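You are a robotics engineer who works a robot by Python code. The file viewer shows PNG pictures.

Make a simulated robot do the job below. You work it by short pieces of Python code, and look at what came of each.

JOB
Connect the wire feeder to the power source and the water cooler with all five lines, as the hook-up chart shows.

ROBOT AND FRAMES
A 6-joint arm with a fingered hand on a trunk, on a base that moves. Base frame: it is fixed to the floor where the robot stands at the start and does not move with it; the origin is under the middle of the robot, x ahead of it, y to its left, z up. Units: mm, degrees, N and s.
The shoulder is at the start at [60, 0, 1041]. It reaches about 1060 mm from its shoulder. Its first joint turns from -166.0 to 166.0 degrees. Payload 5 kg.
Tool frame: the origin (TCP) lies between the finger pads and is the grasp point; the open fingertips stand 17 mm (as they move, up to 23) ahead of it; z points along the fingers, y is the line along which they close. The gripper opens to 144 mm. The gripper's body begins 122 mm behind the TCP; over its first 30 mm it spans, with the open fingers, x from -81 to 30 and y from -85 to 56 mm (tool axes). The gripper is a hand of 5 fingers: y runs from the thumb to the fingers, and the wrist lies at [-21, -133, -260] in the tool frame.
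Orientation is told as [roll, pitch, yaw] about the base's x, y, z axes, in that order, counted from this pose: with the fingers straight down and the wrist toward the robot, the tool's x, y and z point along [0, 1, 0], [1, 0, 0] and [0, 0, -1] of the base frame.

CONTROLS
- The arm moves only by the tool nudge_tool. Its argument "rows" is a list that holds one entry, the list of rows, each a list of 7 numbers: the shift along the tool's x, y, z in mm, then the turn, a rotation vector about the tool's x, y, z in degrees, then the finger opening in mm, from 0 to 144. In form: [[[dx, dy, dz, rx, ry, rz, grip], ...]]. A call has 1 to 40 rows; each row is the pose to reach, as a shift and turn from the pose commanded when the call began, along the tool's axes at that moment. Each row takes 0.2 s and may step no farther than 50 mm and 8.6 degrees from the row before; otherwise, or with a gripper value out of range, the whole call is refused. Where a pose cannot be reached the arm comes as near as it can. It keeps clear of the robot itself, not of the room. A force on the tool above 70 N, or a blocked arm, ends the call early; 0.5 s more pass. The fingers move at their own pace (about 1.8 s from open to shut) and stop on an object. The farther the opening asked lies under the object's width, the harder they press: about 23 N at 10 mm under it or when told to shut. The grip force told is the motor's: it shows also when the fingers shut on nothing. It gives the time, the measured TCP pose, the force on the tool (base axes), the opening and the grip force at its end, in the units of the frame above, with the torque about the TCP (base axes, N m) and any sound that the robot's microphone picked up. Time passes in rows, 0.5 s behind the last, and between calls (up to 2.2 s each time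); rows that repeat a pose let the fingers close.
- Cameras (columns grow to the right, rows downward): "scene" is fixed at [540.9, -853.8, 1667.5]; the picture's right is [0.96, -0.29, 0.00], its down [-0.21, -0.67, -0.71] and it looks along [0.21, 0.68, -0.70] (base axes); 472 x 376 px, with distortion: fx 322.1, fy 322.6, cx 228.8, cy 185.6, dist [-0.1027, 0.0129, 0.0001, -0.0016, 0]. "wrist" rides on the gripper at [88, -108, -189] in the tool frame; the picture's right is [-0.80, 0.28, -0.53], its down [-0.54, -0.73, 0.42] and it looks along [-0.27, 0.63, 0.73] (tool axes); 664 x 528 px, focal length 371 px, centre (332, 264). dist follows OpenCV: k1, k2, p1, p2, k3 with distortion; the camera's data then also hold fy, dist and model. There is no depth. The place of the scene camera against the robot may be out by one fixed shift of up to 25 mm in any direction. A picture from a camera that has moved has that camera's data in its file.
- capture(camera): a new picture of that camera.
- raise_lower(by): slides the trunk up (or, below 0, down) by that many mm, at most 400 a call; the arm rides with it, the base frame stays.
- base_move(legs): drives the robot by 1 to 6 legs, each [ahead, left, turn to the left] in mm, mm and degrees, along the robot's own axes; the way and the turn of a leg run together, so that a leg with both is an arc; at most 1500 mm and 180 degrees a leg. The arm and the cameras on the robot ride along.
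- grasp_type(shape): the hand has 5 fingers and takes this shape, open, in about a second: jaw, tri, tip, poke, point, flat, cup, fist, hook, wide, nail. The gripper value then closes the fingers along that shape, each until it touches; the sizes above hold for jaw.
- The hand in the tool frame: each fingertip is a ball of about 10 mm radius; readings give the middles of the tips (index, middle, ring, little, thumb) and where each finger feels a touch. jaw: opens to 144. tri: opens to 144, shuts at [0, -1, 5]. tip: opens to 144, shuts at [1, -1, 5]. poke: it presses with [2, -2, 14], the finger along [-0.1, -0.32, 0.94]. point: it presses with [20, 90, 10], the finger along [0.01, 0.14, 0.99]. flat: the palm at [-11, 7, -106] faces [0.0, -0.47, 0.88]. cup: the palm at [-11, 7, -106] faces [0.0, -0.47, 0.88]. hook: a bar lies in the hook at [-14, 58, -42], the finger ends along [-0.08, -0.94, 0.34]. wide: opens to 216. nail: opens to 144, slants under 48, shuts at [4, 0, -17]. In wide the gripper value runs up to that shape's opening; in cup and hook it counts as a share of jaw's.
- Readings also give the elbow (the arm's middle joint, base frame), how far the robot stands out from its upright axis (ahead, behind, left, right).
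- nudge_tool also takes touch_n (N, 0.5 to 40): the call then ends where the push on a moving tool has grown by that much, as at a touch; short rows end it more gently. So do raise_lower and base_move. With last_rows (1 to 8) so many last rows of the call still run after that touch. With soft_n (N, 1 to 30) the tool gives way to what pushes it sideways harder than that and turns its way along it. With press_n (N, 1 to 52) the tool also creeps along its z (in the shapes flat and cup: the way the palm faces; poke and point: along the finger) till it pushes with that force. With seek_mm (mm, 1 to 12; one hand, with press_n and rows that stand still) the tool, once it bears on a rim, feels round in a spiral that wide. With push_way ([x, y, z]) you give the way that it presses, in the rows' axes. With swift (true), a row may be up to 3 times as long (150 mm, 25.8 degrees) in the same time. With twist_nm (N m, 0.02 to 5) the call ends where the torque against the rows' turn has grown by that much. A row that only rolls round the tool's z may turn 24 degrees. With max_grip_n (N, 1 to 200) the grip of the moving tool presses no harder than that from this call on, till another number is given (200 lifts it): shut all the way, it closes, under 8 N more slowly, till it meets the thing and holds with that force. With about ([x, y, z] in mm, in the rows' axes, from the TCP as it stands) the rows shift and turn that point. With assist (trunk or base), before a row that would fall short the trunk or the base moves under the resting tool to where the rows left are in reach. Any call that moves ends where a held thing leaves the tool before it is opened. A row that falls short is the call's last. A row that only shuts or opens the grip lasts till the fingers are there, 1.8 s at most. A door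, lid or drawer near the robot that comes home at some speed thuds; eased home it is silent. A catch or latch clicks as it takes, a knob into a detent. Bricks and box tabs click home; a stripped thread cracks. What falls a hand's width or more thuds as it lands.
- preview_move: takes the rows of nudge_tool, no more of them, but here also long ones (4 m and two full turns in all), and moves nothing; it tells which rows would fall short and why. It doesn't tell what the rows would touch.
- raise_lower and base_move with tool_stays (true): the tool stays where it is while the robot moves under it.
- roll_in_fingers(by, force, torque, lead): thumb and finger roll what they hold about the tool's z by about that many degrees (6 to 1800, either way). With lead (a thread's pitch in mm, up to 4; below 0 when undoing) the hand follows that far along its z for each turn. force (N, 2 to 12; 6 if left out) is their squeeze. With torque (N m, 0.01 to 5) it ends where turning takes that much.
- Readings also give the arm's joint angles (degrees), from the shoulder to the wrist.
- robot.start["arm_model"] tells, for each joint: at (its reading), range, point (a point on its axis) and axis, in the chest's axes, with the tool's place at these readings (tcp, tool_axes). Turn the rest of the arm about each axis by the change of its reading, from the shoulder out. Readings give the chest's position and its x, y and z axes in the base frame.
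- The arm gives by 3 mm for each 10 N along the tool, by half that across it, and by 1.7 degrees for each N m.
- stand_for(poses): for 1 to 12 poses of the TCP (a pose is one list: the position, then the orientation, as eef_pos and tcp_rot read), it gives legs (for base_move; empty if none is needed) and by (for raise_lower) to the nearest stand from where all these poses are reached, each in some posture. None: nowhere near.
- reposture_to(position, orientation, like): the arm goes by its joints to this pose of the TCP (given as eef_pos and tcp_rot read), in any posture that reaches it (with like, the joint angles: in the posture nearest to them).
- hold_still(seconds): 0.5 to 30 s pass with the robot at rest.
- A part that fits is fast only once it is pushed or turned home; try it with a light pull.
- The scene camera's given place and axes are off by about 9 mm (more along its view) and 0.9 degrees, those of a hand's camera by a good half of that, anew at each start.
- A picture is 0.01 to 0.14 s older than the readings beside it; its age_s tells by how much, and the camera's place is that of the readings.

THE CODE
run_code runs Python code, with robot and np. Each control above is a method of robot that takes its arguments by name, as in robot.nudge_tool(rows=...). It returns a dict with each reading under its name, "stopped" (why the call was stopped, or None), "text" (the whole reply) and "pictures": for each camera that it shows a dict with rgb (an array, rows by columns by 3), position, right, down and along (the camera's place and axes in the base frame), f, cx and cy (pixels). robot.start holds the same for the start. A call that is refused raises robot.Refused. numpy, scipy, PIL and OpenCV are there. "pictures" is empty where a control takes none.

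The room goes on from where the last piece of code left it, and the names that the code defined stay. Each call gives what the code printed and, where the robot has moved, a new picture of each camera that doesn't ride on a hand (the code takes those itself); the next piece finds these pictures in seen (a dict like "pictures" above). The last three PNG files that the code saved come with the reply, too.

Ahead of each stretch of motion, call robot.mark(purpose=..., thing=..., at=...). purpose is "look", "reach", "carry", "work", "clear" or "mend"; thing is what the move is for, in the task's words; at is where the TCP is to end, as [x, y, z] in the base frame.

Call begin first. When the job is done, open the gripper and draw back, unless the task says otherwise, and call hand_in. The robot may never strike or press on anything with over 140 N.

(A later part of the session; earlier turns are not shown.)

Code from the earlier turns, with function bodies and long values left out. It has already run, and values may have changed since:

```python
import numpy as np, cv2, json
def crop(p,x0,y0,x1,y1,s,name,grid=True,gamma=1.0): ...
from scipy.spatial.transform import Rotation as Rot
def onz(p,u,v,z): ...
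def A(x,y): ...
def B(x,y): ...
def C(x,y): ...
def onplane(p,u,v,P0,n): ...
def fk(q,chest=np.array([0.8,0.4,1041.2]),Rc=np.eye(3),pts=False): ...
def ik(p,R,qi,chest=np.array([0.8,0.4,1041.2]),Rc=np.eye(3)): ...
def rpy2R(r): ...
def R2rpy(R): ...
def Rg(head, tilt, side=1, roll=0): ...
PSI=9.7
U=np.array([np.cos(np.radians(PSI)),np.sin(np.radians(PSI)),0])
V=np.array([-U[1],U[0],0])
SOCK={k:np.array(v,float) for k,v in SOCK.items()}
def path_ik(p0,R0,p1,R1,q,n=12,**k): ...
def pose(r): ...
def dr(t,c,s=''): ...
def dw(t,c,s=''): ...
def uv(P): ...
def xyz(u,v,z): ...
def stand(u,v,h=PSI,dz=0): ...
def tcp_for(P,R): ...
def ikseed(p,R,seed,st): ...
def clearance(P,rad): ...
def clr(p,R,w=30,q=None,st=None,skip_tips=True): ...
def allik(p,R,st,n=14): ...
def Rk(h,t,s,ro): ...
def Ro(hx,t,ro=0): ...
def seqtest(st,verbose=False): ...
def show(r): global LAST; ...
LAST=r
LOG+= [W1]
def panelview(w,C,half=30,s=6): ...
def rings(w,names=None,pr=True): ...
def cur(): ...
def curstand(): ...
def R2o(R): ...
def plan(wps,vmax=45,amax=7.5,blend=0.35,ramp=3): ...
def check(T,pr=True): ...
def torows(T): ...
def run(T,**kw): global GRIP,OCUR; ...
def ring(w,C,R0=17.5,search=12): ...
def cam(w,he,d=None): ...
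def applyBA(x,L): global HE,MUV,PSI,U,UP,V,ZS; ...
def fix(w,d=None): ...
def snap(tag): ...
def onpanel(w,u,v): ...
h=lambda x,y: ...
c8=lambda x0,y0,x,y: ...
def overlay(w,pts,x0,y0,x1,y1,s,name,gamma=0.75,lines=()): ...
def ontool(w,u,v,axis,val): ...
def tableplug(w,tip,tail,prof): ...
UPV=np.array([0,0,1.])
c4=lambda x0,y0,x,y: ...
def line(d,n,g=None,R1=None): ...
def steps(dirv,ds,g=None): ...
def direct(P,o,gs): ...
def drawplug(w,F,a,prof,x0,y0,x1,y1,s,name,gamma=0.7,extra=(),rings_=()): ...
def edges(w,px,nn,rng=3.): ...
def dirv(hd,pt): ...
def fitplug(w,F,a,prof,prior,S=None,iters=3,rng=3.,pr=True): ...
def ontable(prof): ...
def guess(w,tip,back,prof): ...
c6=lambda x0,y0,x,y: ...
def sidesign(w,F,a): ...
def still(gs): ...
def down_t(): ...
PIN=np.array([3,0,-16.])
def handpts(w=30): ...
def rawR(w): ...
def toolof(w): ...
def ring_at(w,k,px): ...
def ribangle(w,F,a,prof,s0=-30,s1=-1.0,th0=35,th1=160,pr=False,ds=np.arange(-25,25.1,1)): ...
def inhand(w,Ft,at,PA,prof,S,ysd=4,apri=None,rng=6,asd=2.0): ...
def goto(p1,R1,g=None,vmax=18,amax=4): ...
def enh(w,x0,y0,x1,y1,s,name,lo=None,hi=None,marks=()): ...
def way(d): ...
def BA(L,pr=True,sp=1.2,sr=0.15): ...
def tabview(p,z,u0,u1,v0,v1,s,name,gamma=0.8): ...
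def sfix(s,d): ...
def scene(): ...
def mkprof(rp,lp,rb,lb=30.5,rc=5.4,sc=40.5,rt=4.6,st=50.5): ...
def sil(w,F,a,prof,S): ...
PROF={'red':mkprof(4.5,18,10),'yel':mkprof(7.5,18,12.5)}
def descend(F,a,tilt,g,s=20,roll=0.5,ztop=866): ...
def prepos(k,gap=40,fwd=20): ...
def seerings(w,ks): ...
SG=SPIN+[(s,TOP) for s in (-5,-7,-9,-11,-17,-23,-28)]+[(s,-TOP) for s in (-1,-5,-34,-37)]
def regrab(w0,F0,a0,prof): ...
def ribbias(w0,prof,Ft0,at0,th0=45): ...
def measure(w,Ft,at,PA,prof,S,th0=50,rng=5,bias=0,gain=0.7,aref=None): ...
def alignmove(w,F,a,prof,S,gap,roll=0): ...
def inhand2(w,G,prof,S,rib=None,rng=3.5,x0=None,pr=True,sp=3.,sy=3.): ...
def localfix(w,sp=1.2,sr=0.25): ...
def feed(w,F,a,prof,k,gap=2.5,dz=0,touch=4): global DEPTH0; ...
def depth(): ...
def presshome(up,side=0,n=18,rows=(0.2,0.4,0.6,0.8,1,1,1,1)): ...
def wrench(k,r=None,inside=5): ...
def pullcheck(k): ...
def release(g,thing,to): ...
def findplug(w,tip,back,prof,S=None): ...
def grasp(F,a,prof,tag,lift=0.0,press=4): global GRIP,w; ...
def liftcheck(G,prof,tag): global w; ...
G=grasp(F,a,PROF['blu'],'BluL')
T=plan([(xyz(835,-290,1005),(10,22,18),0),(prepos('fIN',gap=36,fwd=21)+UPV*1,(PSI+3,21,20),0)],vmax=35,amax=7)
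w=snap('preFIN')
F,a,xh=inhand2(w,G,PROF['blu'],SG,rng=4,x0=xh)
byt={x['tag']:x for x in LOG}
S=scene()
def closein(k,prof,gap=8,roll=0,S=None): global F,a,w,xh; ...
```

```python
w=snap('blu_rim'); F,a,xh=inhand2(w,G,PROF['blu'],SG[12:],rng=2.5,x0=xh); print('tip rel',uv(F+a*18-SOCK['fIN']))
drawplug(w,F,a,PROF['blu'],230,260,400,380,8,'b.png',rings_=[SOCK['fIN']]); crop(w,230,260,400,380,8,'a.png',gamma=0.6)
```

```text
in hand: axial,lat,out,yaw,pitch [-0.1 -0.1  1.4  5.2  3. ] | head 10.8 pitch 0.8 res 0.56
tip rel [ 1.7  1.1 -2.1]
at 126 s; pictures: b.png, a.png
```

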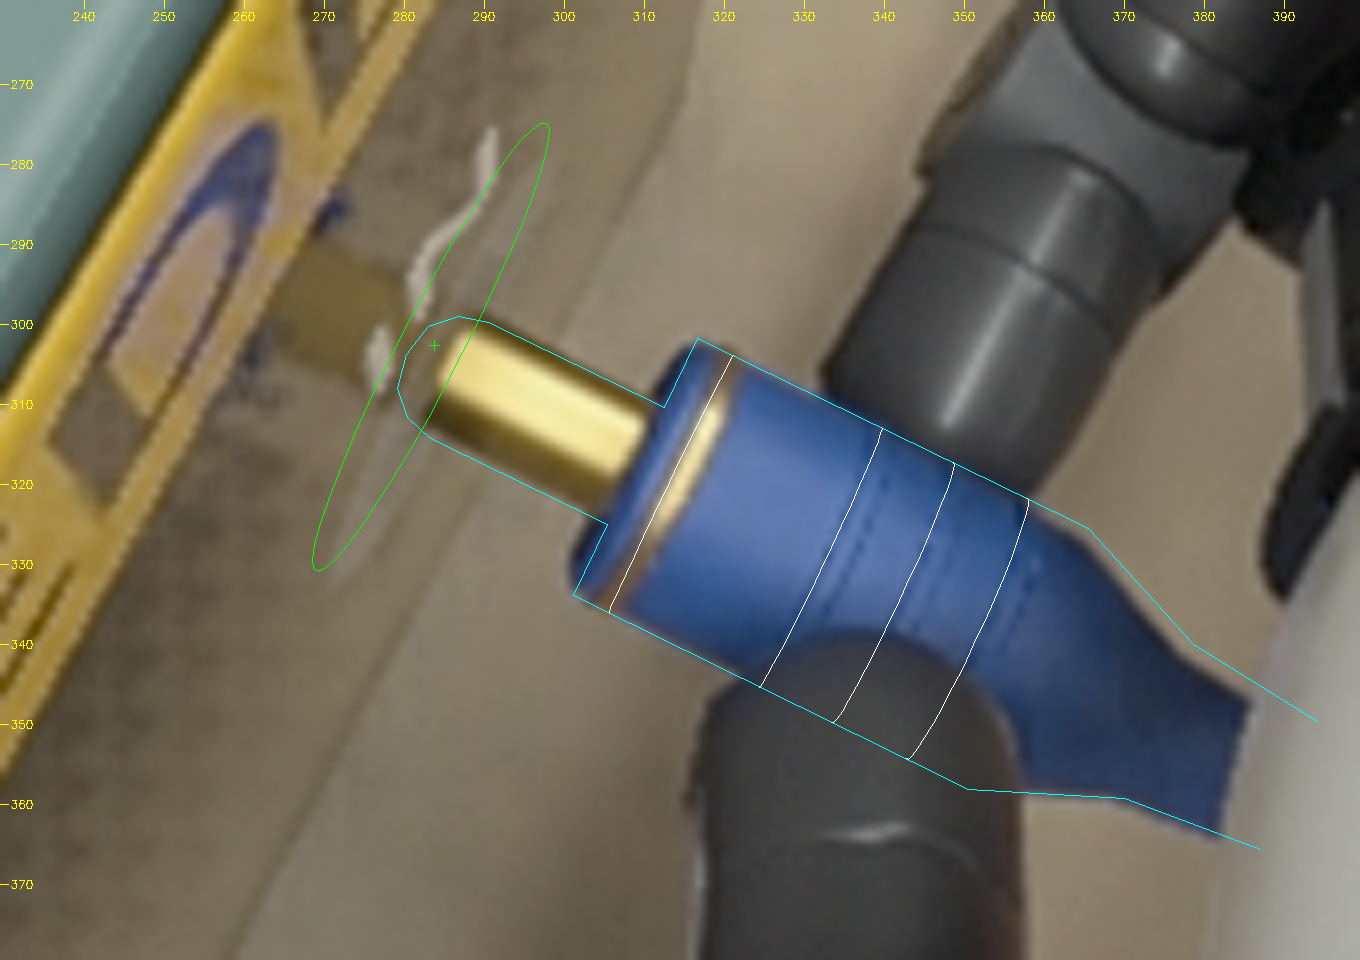

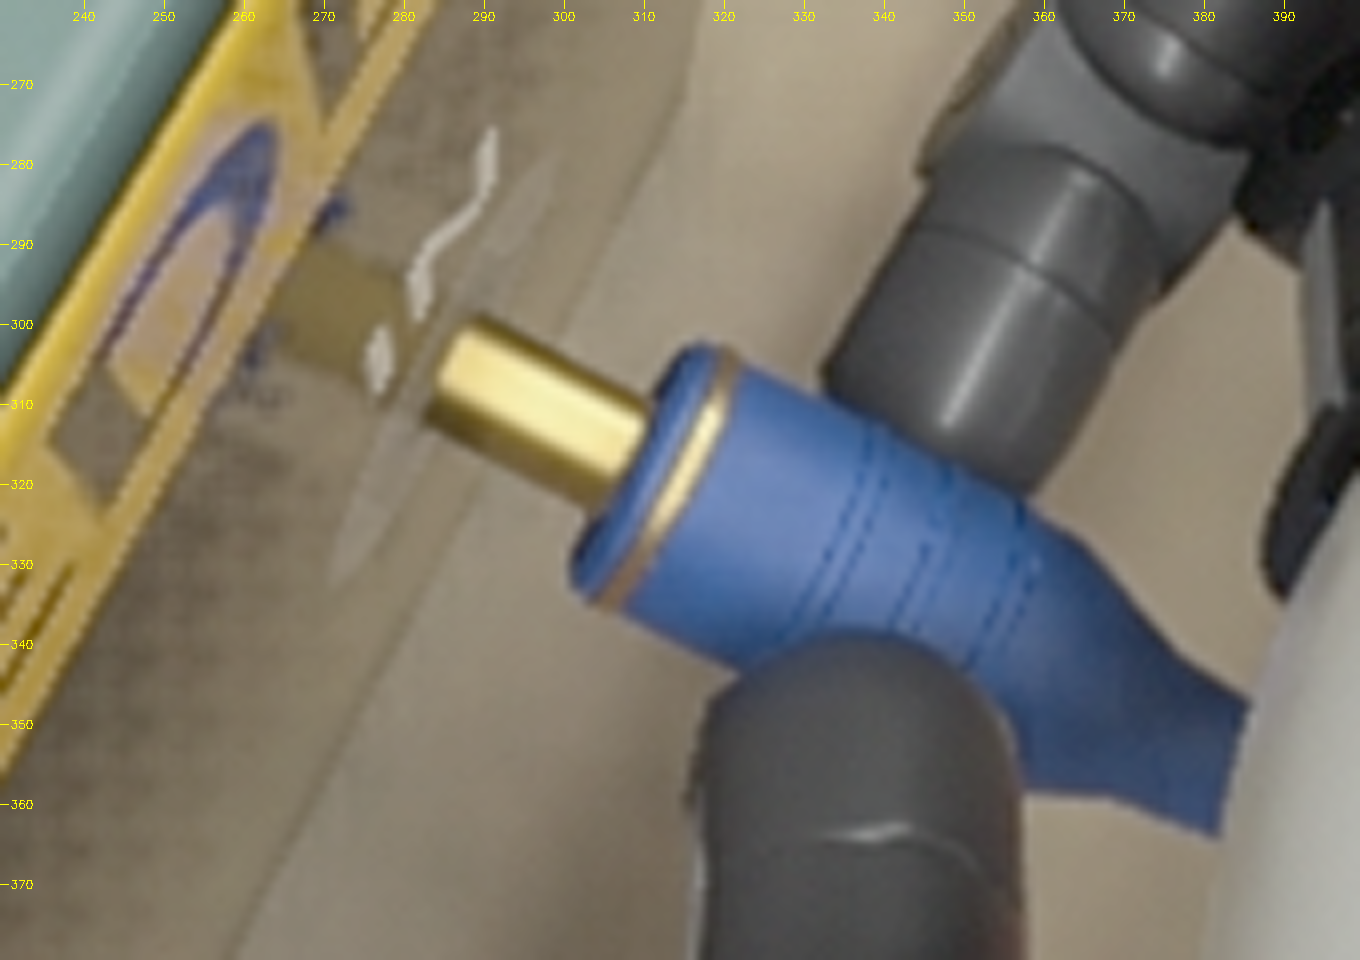

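```python
P=cur()[0].copy()
r=robot.nudge_tool(rows=still([0]),press_n=5,push_way=way(U),seek_mm=4); show(r); print('moved',uv(cur()[0]-P),'depth',depth()); wrench('fIN')
w=snap('blu_seek'); crop(w,230,260,400,380,8,'a.png',gamma=0.6)
```

```text
{'stopped': None, 'eef_pos': [938.5, -168.0, 905.0], 'tcp_rot': [22.4, 20.4, -74.1], 'ft_force': [-0.1, -3.3, -1.6], 'moment': [0.05, 0.08, -0.13], 'grip_width': 10.7, 'grasp_force': 22.9, 'joint angles': [2.8, 13.9, 0.0, 84.8, -32.0, 69.0, 67.7]}
   extra {'mean force': [-2.49, -0.46, -0.11], 'touch': [[8.4, 7.5, -12.5], None, None, None, [3.4, -10.8, -11.6]], "joints allow a turn about the tool's z of": [60.0, -40.0], 'the tool went since the first touch': [-2.0, 1.2, 0.6]}
moved [-0.9  1.1 -0.8] depth 1.7
F uvz [-0.7 -3.2 -1.6] M about hole uvz (N mm) [-3. 17.  5.]
at 143 s; pictures: scene, a.png
```

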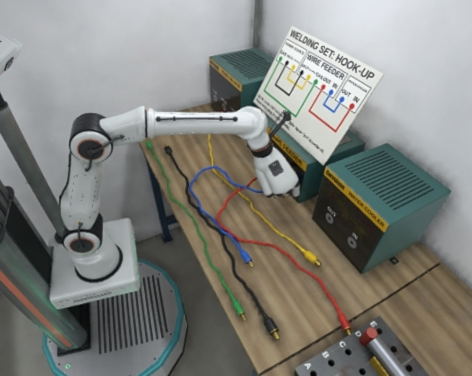

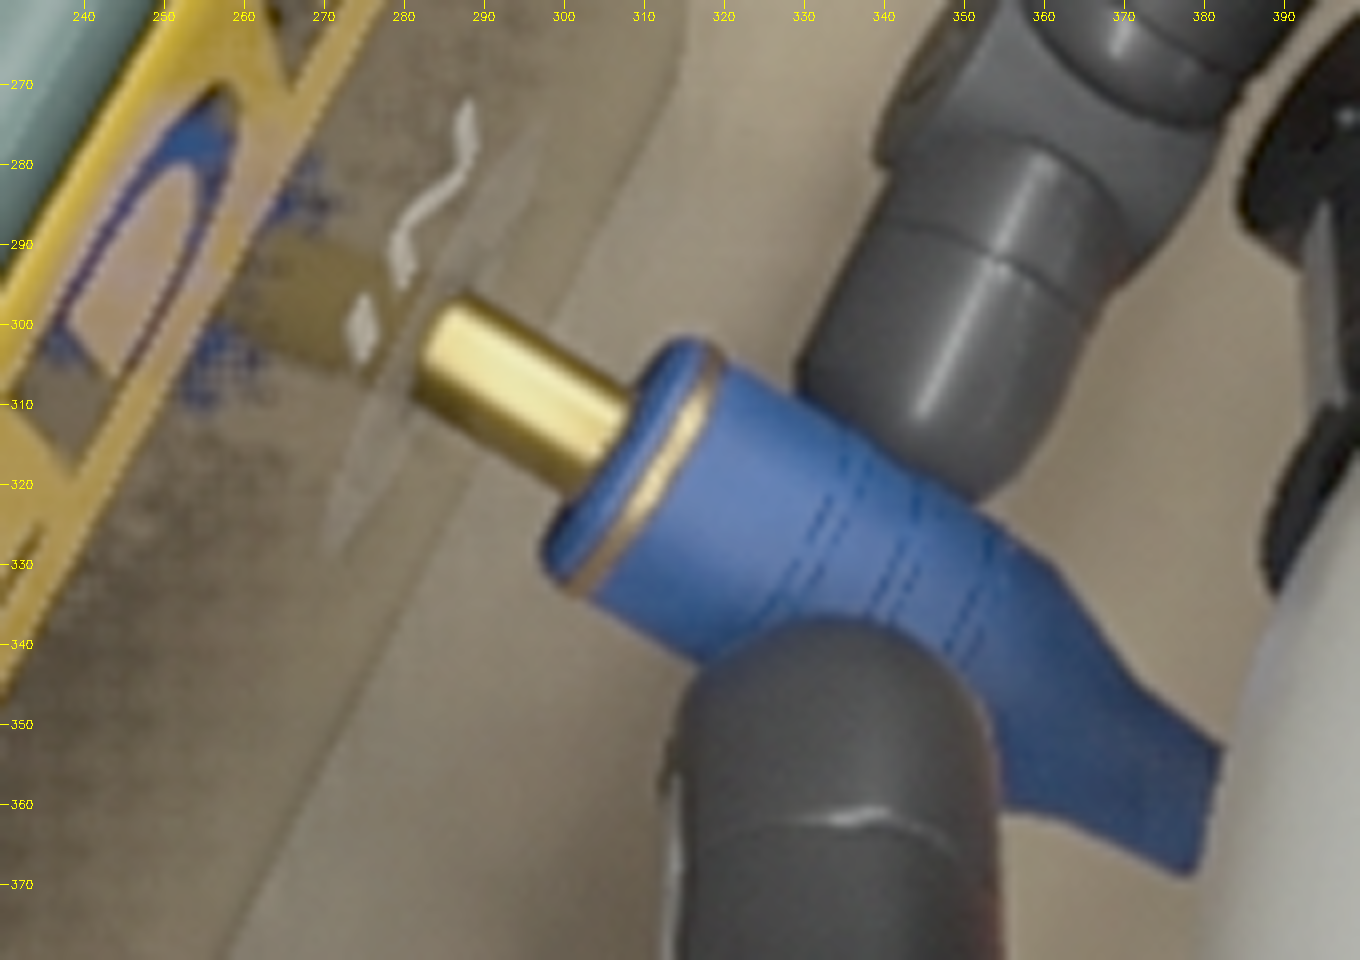

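```python
print(LAST['text'])
p,R=toolof(w)
for sp,sy in ((3,3),(10,10)):
    F2,a2,x2=inhand2(w,G,PROF['blu'],SG[4:12]+SG[16:],rng=5,x0=xh,sp=sp,sy=sy); print('tip rel',uv(F2+a2*18-SOCK['fIN']))
drawplug(w,F2,a2,PROF['blu'],230,260,400,380,8,'b.png',rings_=[SOCK['fIN']])
crop(w,0,0,664,528,2,'a.png',gamma=0.7)
```

```text
time_s: 142.5
eef_pos: [938.5, -168.0, 905.0]
tcp_rot: [22.4, 20.4, -74.1]
ft_force: [-0.1, -3.3, -1.6]
mean force: [-2.49, -0.46, -0.11]
moment: [0.05, 0.08, -0.13]
grip_width: 10.7
grasp_force: 22.9
shape: nail
fingertips: [[5.7, 14.0, -16.0], [-11.4, -3.2, -84.0], [-35.0, -6.3, -93.0], [-51.6, -7.0, -100.1], [4.6, -18.3, -18.4]]
touch: [[8.4, 7.5, -12.5], -, -, -, [3.4, -10.8, -11.6]]
joint angles: [2.8, 13.9, 0.0, 84.8, -32.0, 69.0, 67.7]
elbow: [399.7, -140.8, 1194.2]
joints allow a turn about the tool's z of: [60.0, -40.0]
the tool went since the first touch: [-2.0, 1.2, 0.6]
trunk travel left (down, up): [-270.0, 320.0]
robot x, y, heading: [217.7, -133.1, -0.1]
stands out: [747.0, 319.0, 319.0, 319.0]
chest position: [218.3, -131.6, 860.7]
chest axes: [[1.0, -0.0032, -0.0011], [0.0032, 1.0, -0.0001], [0.0011, 0.0001, 1.0]]
in hand: axial,lat,out,yaw,pitch [-0.2 -0.5  2.9  6.9  3.4] | head 8.6 pitch 1.1 res 0.82
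tip rel [ 0.4  2.9 -2.1]
in hand: axial,lat,out,yaw,pitch [ 0.1 -0.5  2.9 11.  -2.8] | head 6.9 pitch -6.1 res 0.88
tip rel [ 0.5  1.8 -7.1]
at 143 s; pictures: b.png, a.png
```

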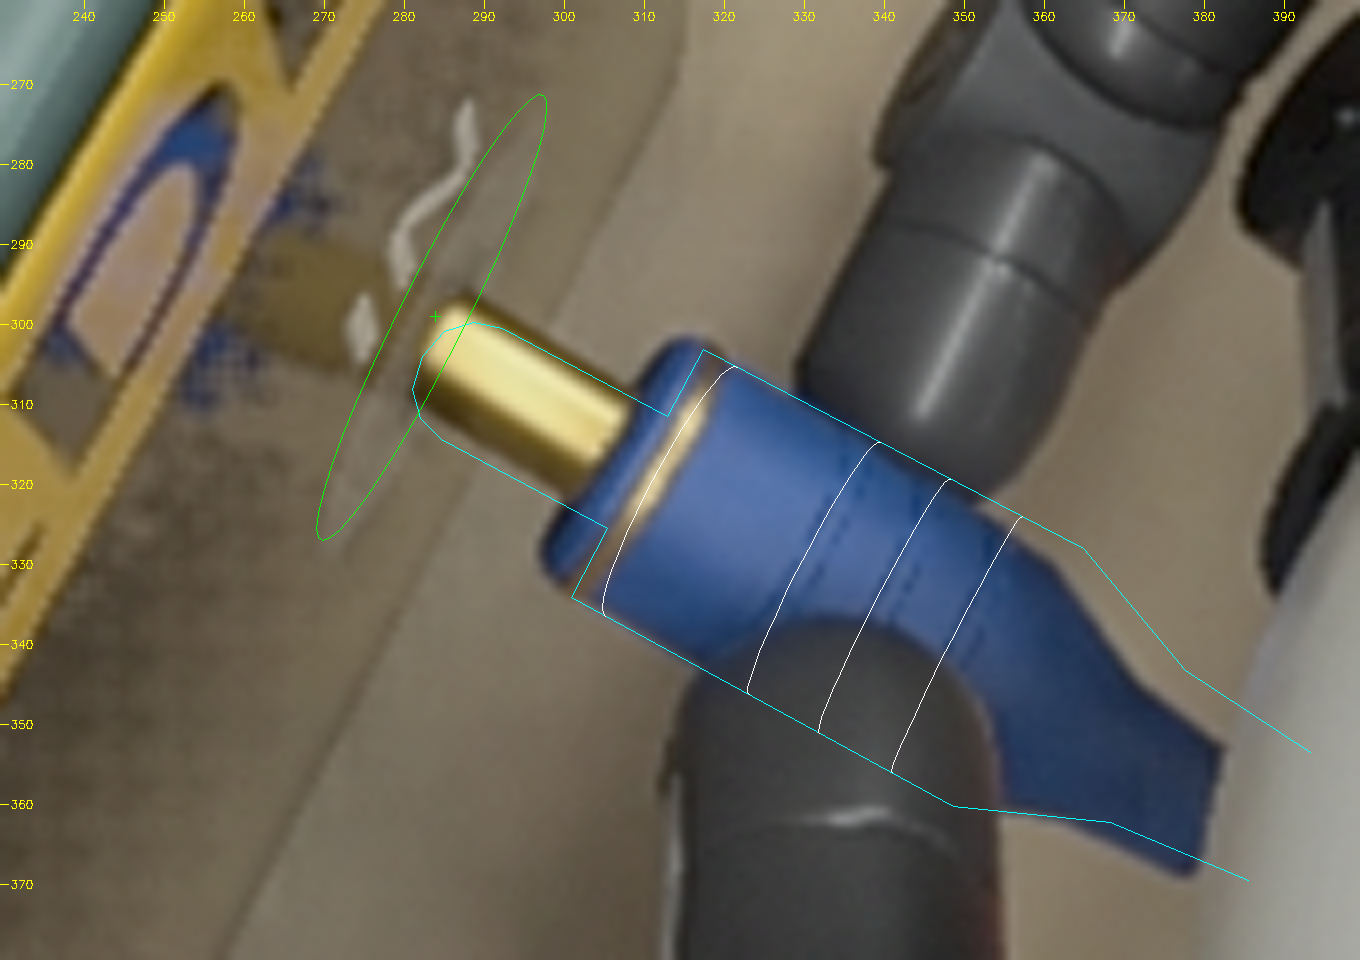

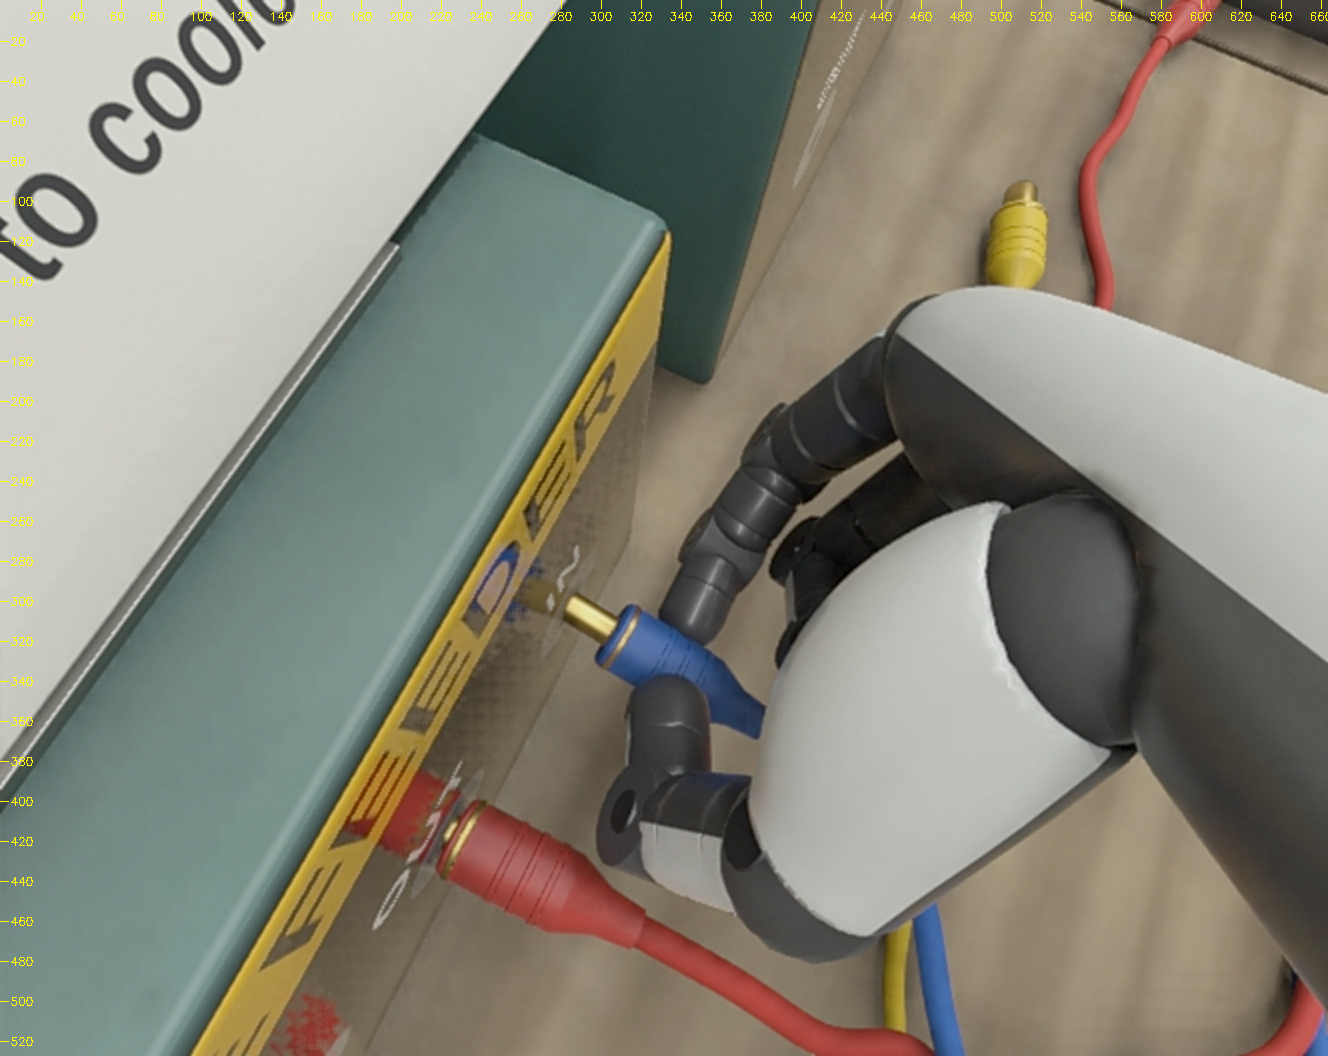

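```python
prof=PROF['blu']; C=SOCK['fIN']
Sx=[(s,g) for s in (3,5,7,9,11) for g in(1,-1)]+[(s,-1) for s in (-1,-3,-5,-7,-9,-11,-17,-23,-28)]+[(-1,1),(-5,1),(-8,1),(-34,1),(-37,1)]
for ww in LOG[-3:]:
    print(ww['tag'],ww['r']['fingertips'],ww['r']['touch'],ww['r']['grip_width'])
w0=LOG[-2]
def frontfit(w,pF,pB,z):
    A_=onz(w,*pF,z); B_=onz(w,*pB,z); return A_,(A_-B_)/np.linalg.norm(A_-B_)
for ww,pF,pB in ((w0,c8(230,260,637,470),c8(230,260,1180,738)),(w,c8(230,260,612,460),c8(230,260,1160,770))):
    Fq,aq=frontfit(ww,pF,pB,921)
    Fq,aq=fitplug(ww,Fq,aq,prof,lambda F,a,Fq=Fq:np.array([(F[2]-921)/0.1,a[2]/0.002,(F-Fq)@a/0.1]),S=Sx)
    print(' tip rel',uv(Fq+18*aq-C),'rib',ribangle(ww,Fq,aq,prof,pr=True))
    p,R=toolof(ww); print(' pinch',uv(p+R@PIN-C),' axis at s20',uv(Fq-20*aq-C))
drawplug(w,Fq,aq,PROF['blu'],230,260,400,380,8,'b.png',rings_=[SOCK['fIN']])
```

```text
atfIN [[4.1, 14.7, -15.7], [-11.4, -3.2, -84.0], [-35.0, -6.3, -93.0], [-51.8, -8.0, -100.4], [4.0, -18.9, -18.0]] [[4.1, 8.1, -15.0], None, None, None, [3.5, -10.8, -17.0]] 12.3
blu_rim [[4.1, 14.7, -15.7], [-11.4, -3.2, -84.0], [-35.0, -6.3, -93.0], [-51.8, -8.0, -100.4], [2.5, -19.8, -17.6]] [[4.2, 7.7, -15.2], None, None, None, [3.5, -10.5, -16.6]] 12.4
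blu_seek [[5.7, 14.0, -16.0], [-11.4, -3.2, -84.0], [-35.0, -6.3, -93.0], [-51.6, -7.0, -100.1], [4.6, -18.3, -18.4]] [[8.4, 7.5, -12.5], None, None, None, [3.4, -10.8, -11.6]] 10.7
fit front [ 913.5 -334.9  921. ] head 9.5 pitch 0.0 n 24 med res px 0.37
[0.18, 0.2, 0.22, 0.25, 0.29, 0.33, 0.36, 0.38, 0.4, 0.43, 0.46, 0.47, 0.44, 0.4, 0.32, 0.22, 0.17]
 tip rel [ 1.5  0.7 -1.3] rib (7.0, np.float64(0.47), array([1. , 0.2, 0.1]))
 pinch [-36.9  -2.3  -2.6]  axis at s20 [-36.5   1.1  -1.3]
fit front [ 914.4 -332.8  921. ] head 4.0 pitch 0.0 n 23 med res px 0.29
[0.16, 0.18, 0.21, 0.23, 0.26, 0.3, 0.33, 0.35, 0.36, 0.37, 0.37, 0.38, 0.37, 0.35, 0.33, 0.28, 0.22]
 tip rel [ 2.2  1.1 -1.3] rib (8.0, np.float64(0.38), array([1. , 0.1, 0.1]))
 pinch [-38.    0.2  -1.5]  axis at s20 [-35.6   5.1  -1.3]
at 143 s; pictures: b.png
```

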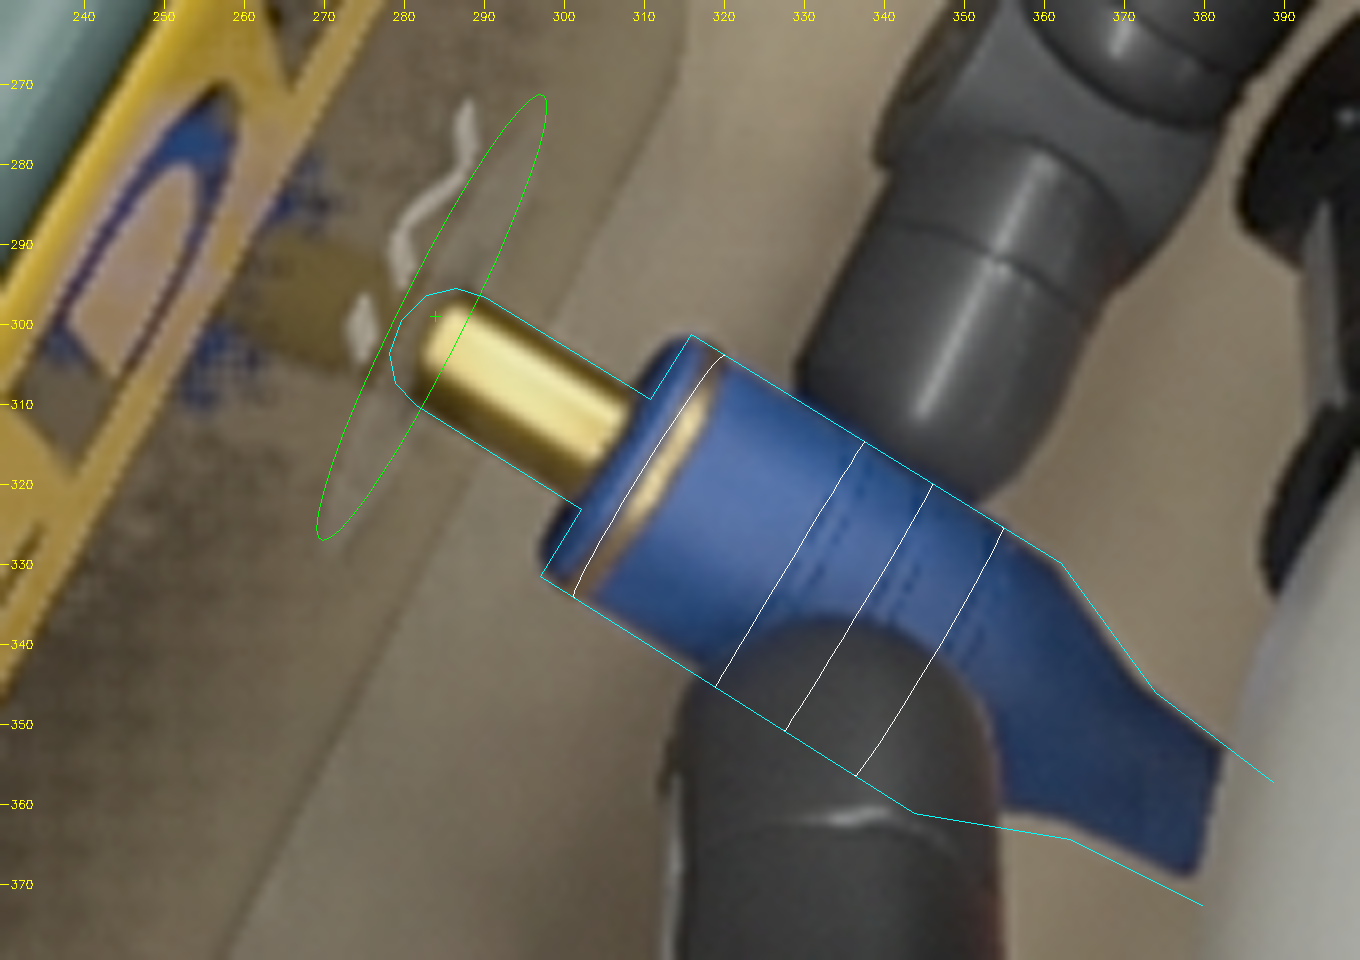

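```python
print([x['tag'] for x in LOG[-12:]])
wg=[x for x in LOG if x['tag'].startswith('grip')][-1]
p,R=toolof(wg); Fg,ag=p+R@G[0],R@G[1]
print('table',ribangle(wg,Fg,ag,prof,pr=True)[:2],ribangle(wg,Fg,ag,prof,th0=50,pr=True)[:2])
print('now',ribangle(w,Fq,aq,prof,th0=50,pr=True)[:2])
d=Fq-w['position']; print('view dir uvz',uv(d/np.linalg.norm(d)*100), np.linalg.norm(d))
# seated red plug as reference
Cr=SOCK['fOUT']; 
try: print('red seated',ribangle(w,Cr-U*0.5,U,prof,th0=20,pr=True)[:2])
except Exception as e: print(e)
drawplug(wg,Fg,ag,prof,230,260,400,380,8,'a.png')
```

```text
['homePsCTRL', 'home2PsCTRL', 'home3PsCTRL', 'pullPsCTRL', 'aboveBluL', 'gripBluL', 'liftBluL', 'midBluL', 'preFIN', 'atfIN', 'blu_rim', 'blu_seek']
[0.19, 0.2, 0.22, 0.25, 0.28, 0.33, 0.39, 0.43, 0.46, 0.47, 0.46, 0.44, 0.42, 0.38, 0.29, 0.22, 0.18]
[0.23, 0.24, 0.25, 0.27, 0.31, 0.36, 0.43, 0.49, 0.52, 0.53, 0.53, 0.52, 0.49, 0.44, 0.34, 0.26, 0.22]
table (2.0, np.float64(0.47)) (3.0, np.float64(0.54))
[0.19, 0.2, 0.22, 0.23, 0.26, 0.29, 0.33, 0.35, 0.36, 0.37, 0.38, 0.4, 0.4, 0.39, 0.36, 0.3, 0.24]
now (9.0, np.float64(0.4))
view dir uvz [  6.  -16.3 -98.5] 211.2539000542034
[0.17, 0.18, 0.2, 0.23, 0.27, 0.32, 0.37, 0.45, 0.5, 0.52, 0.5, 0.43, 0.36, 0.3, 0.25, 0.19, 0.17]
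red seated (2.0, np.float64(0.52))
at 143 s; pictures: a.png
```

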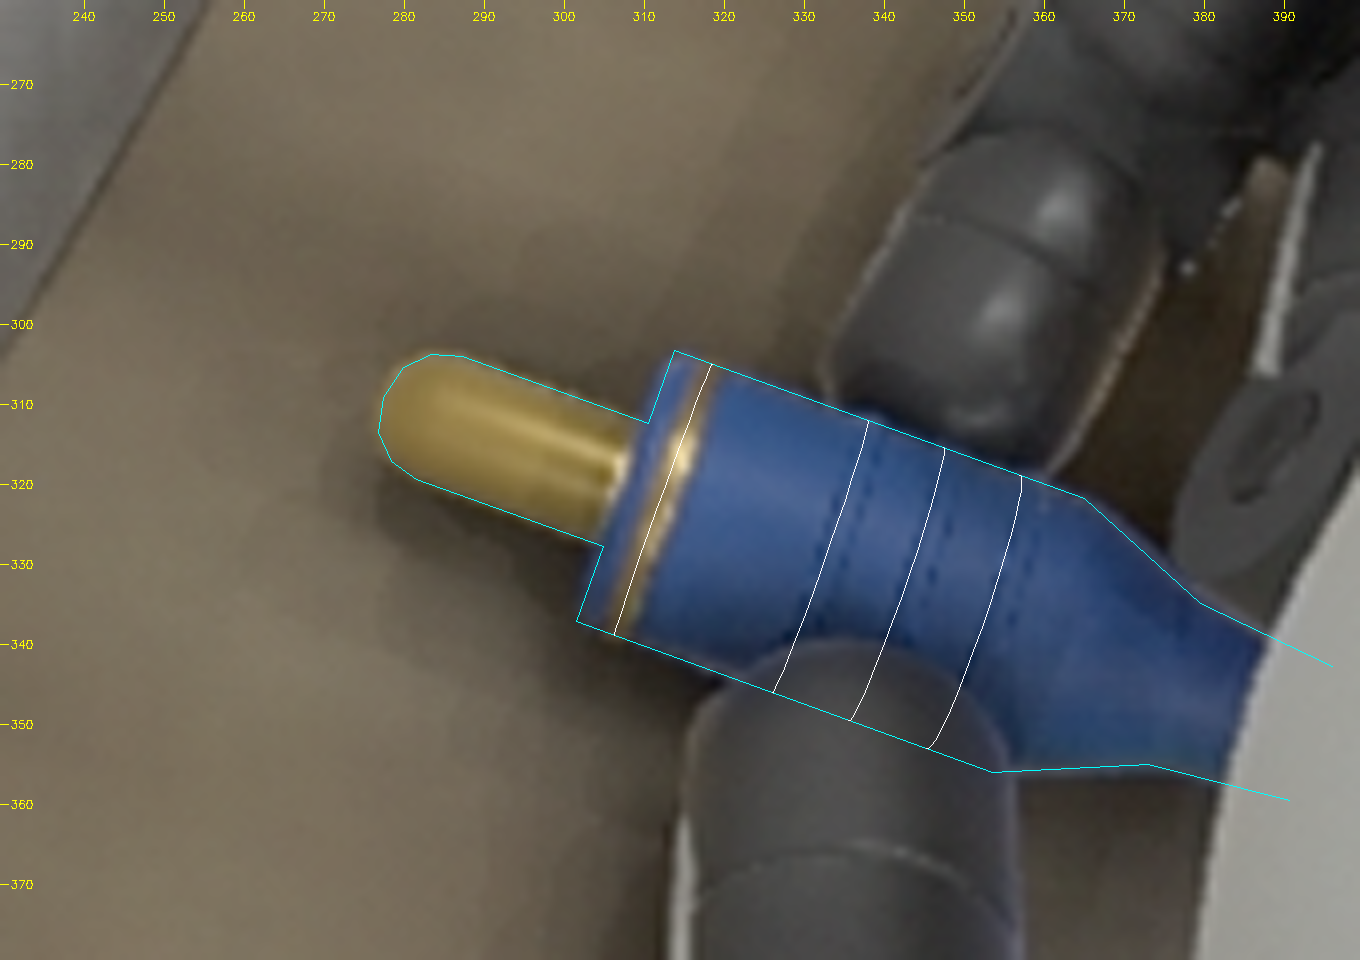

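```python
def swing(k,yaw,pitchdown,dv=0,dz=0,n=4,fr=(0.2,0.45,0.7,0.9,1,1,1,1),inside=1.5):
    p,R=cur(); pt,Rt=toolof(w); Cc=p+R@(Rt.T@(SOCK[k]+U*inside-pt)); T=[]
    for s in fr:
        Q=Rot.from_rotvec(np.radians(s*(yaw*UPV+pitchdown*V))).as_matrix(); RR=Q@R; T.append((Cc+Q@(p-Cc)+s*(V*dv+UPV*dz),RR,0,R2o(RR)))
    print('end o',T[-1][3],'clear',clr(T[-1][0]+U*17,T[-1][1],20)); return T
T=swing('fIN',3.5,7.5,-1.3,-0.8); check(T)
print((Rot.from_rotvec(np.radians(7.5*V)).apply(U)))
robot.mark(purpose="work",thing="blue line plug into feeder IN",at=(T[-1][0]+U*12).tolist())
r=run(T,press_n=4,push_way=way(U)); print('depth',depth(),r['fingertips'][0],r['fingertips'][4]); wrench('fIN')
w=snap('blu_swing'); crop(w,230,260,400,380,8,'a.png',gamma=0.6)
```

```text
end o [16.6 14.4 21.2] clear (7.0, 'feeder', 5)
rows 8 maxstep 3 err 0.0 q5min 71 clear (25.0, 'feeder', 5) qend [  3.  20.  75. -36.  82.  57.]
[ 1.   0.2 -0.1]
{'stopped': None, 'eef_pos': [937.6, -171.2, 910.2], 'tcp_rot': [14.8, 21.1, -73.2], 'ft_force': [-3.6, -1.0, -2.1], 'moment': [0.02, 0.04, -0.11], 'grip_width': 10.3, 'grasp_force': 23.1, 'joint angles': [3.0, 19.5, 0.0, 75.0, -35.4, 81.5, 56.7]}
   extra {'mean force': [-2.36, -0.89, -2.31], 'touch': [[8.2, 6.8, -11.8], None, None, None, [1.9, -10.8, -11.4]], "joints allow a turn about the tool's z of": [40.0, -170.0]}
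   pinch uv [ 892.8 -338.3  925.3] o [16.8 14.8 21.1] aim [ 892.2 -338.9  924.3] [16.6 14.4 21.2]
depth 2.0 [6.9, 13.8, -16.2] [4.6, -18.3, -18.4]
F uvz [-3.7 -0.4 -2.1] M about hole uvz (N mm) [ 15.  -7. -82.]
at 144 s; pictures: scene, a.png
```

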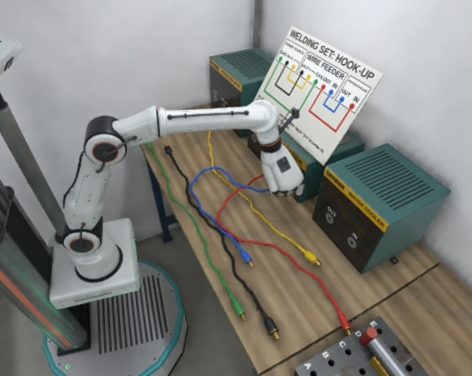

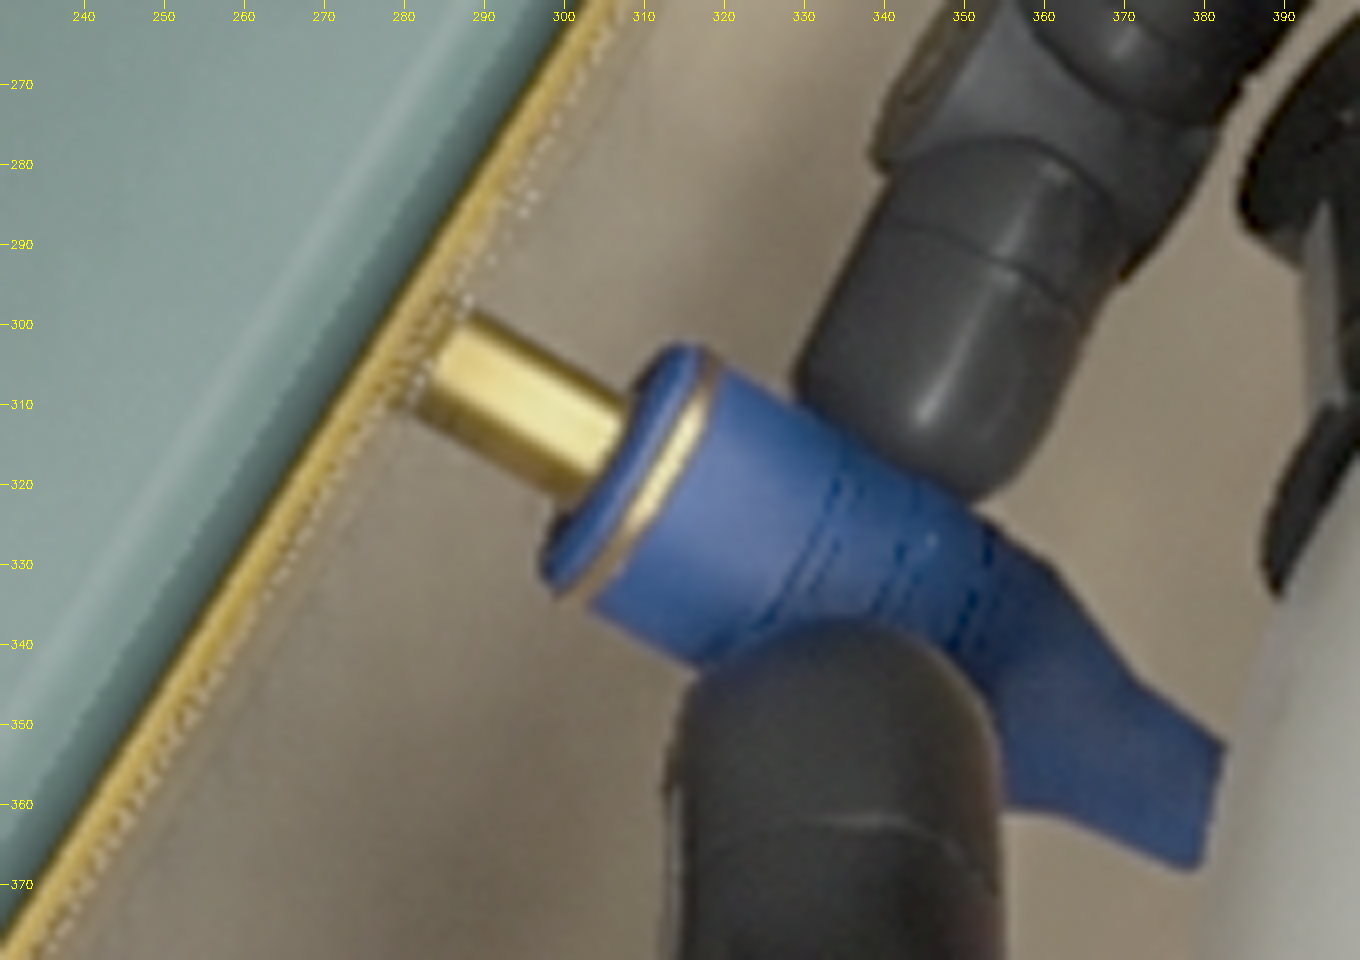

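```python
for ww in LOG[-9:]:
    r_=ww['r']; print(ww['tag'],uv(np.array(r_['ft_force'])),'M',np.round(uv(np.array(r_['moment'])*1000)),'mean',r_.get('mean force'), 'tcp',uv(np.array(r_['eef_pos'])))
print()
for ww in LOG[-24:-9]:
    r_=ww['r']; p,R=pose(r_); print(ww['tag'],uv(np.array(r_['ft_force'])),'M',np.round(uv(np.array(r_['moment'])*1000)),'pinch',uv(p+R@PIN),r_['grip_width'],r_['stopped'] and r_['stopped'][:20])
Fq,aq=frontfit(w,c8(230,260,612,462),c8(230,260,1160,770),922.3)
Fq,aq=fitplug(w,Fq,aq,prof,lambda F,a,Fq=Fq:np.array([(F[2]-922.3)/0.1,a[2]/0.002,(F-Fq)@a/0.1]),S=Sx)
print(' tip rel',uv(Fq+18*aq-C),'rib',ribangle(w,Fq,aq,prof,pr=True)); p,R=toolof(w); print(' pinch',uv(p+R@PIN-C),' axis at s20',uv(Fq-20*aq-C))
drawplug(w,Fq,aq,PROF['blu'],230,260,400,380,8,'b.png',rings_=[SOCK['fIN']]); crop(w,0,0,664,528,2,'a.png',gamma=0.7)
```

```text
aboveBluL [-0.5  0.6 -0.7] M [  2.  10. -10.] mean None tcp [680.8 305.7 890.5]
gripBluL [-1.2 -0.1  4. ] M [ -9.  63. -20.] mean [-0.39, -0.4, 3.11] tcp [684.7 304.6 843.1]
liftBluL [-0.1 -0.9  0.1] M [ 56. -30. -10.] mean None tcp [683.6 305.  859.1]
midBluL [-0.3  1.   0.2] M [ 21.   6. -80.] mean None tcp [ 829.9  -76.2 1008.7]
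preFIN [-0.1  1.  -0.6] M [ -3.  41. -30.] mean None tcp [ 857.7 -330.4  909.2]
atfIN [-0.3  0.2 -0.1] M [-21.  -6. -50.] mean None tcp [ 883.5 -332.2  905.3]
blu_rim [-1.1  0.4 -0.4] M [ -38.   17. -100.] mean None tcp [ 895.7 -330.4  905.8]
blu_seek [-0.7 -3.2 -1.6] M [  63.   70. -130.] mean [-2.49, -0.46, -0.11] tcp [ 894.7 -329.3  905. ]
blu_swing [-3.7 -0.4 -2.1] M [  27.   36. -110.] mean [-2.36, -0.89, -2.31] tcp [ 893.3 -332.3  910.2]

push3 [-12.8   0.9  -1. ] M [  15. -145.  -80.] pinch [ 915.2 -272.6  930.1] 12.0 None
pull [ 3.8  2.5 -2. ] M [-19.  64. -20.] pinch [ 913.5 -272.9  929.5] 11.5 None
seatedOUT [ 0.2 -0.  -0.3] M [-12.  -8. -50.] pinch [ 840.1 -223.3  992.7] 41.6 None
aboveYelL [0.9 0.5 0.2] M [-15. -28.   0.] pinch [812.9 147.  904.8] 40.8 None
downYelL [-0.9  0.4  1.2] M [ 26. -25.   0.] pinch [811.7 140.4 861. ] 40.8 stopped in row 6: th
gripYelL [ 0.2 -0.2  0.8] M [17. 38.  0.] pinch [811.9 142.  864.7] 17.9 None
liftYelL [ 0.6  0.3 -0.2] M [ 7. 39. 50.] pinch [812.4 142.7 881.9] 16.6 None
prePsCTRL [-0.6 -0.4 -0.9] M [-12.  -8.  50.] pinch [853.   91.9 919.9] 16.6 None
atPsCTRL [ 0.4 -0.4 -1.4] M [90. -6. 60.] pinch [884.8  91.8 922.8] 16.4 None
feedPsCTRL [-1.   2.1  1. ] M [-32. -65. 100.] pinch [895.4  92.6 923.3] 16.1 stopped in row 8: th
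pushPsCTRL [-6.1  1.4  3.9] M [-86. -86.  30.] pinch [904.8  92.  925. ] 16.6 stopped in row 10: t
homePsCTRL [-16.   -2.5  -1.8] M [  22. -105. -130.] pinch [907.8  93.  928.4] 16.1 None
home2PsCTRL [-18.9   0.2   1.2] M [ -20. -230. -190.] pinch [909.3  93.  927.3] 16.4 None
home3PsCTRL [-19.8  -3.5  -1.7] M [  31. -229. -180.] pinch [913.8  94.6 928.2] 16.3 None
pullPsCTRL [6.5 1.9 1.7] M [-91.  57. 150.] pinch [911.   93.  927.1] 15.3 None
fit front [ 915.6 -334.8  922.3] head 9.6 pitch 0.0 n 23 med res px 0.37
[0.2, 0.21, 0.23, 0.25, 0.29, 0.32, 0.35, 0.38, 0.41, 0.42, 0.4, 0.37, 0.35, 0.29, 0.22, 0.19, 0.18]
 tip rel [ 3.6  0.8 -0. ] rib (1.0, np.float64(0.42), array([1. , 0.2, 0. ]))
 pinch [-36.4  -3.9   1.5]  axis at s20 [-34.4   1.1  -0. ]
at 144 s; pictures: b.png, a.png
```

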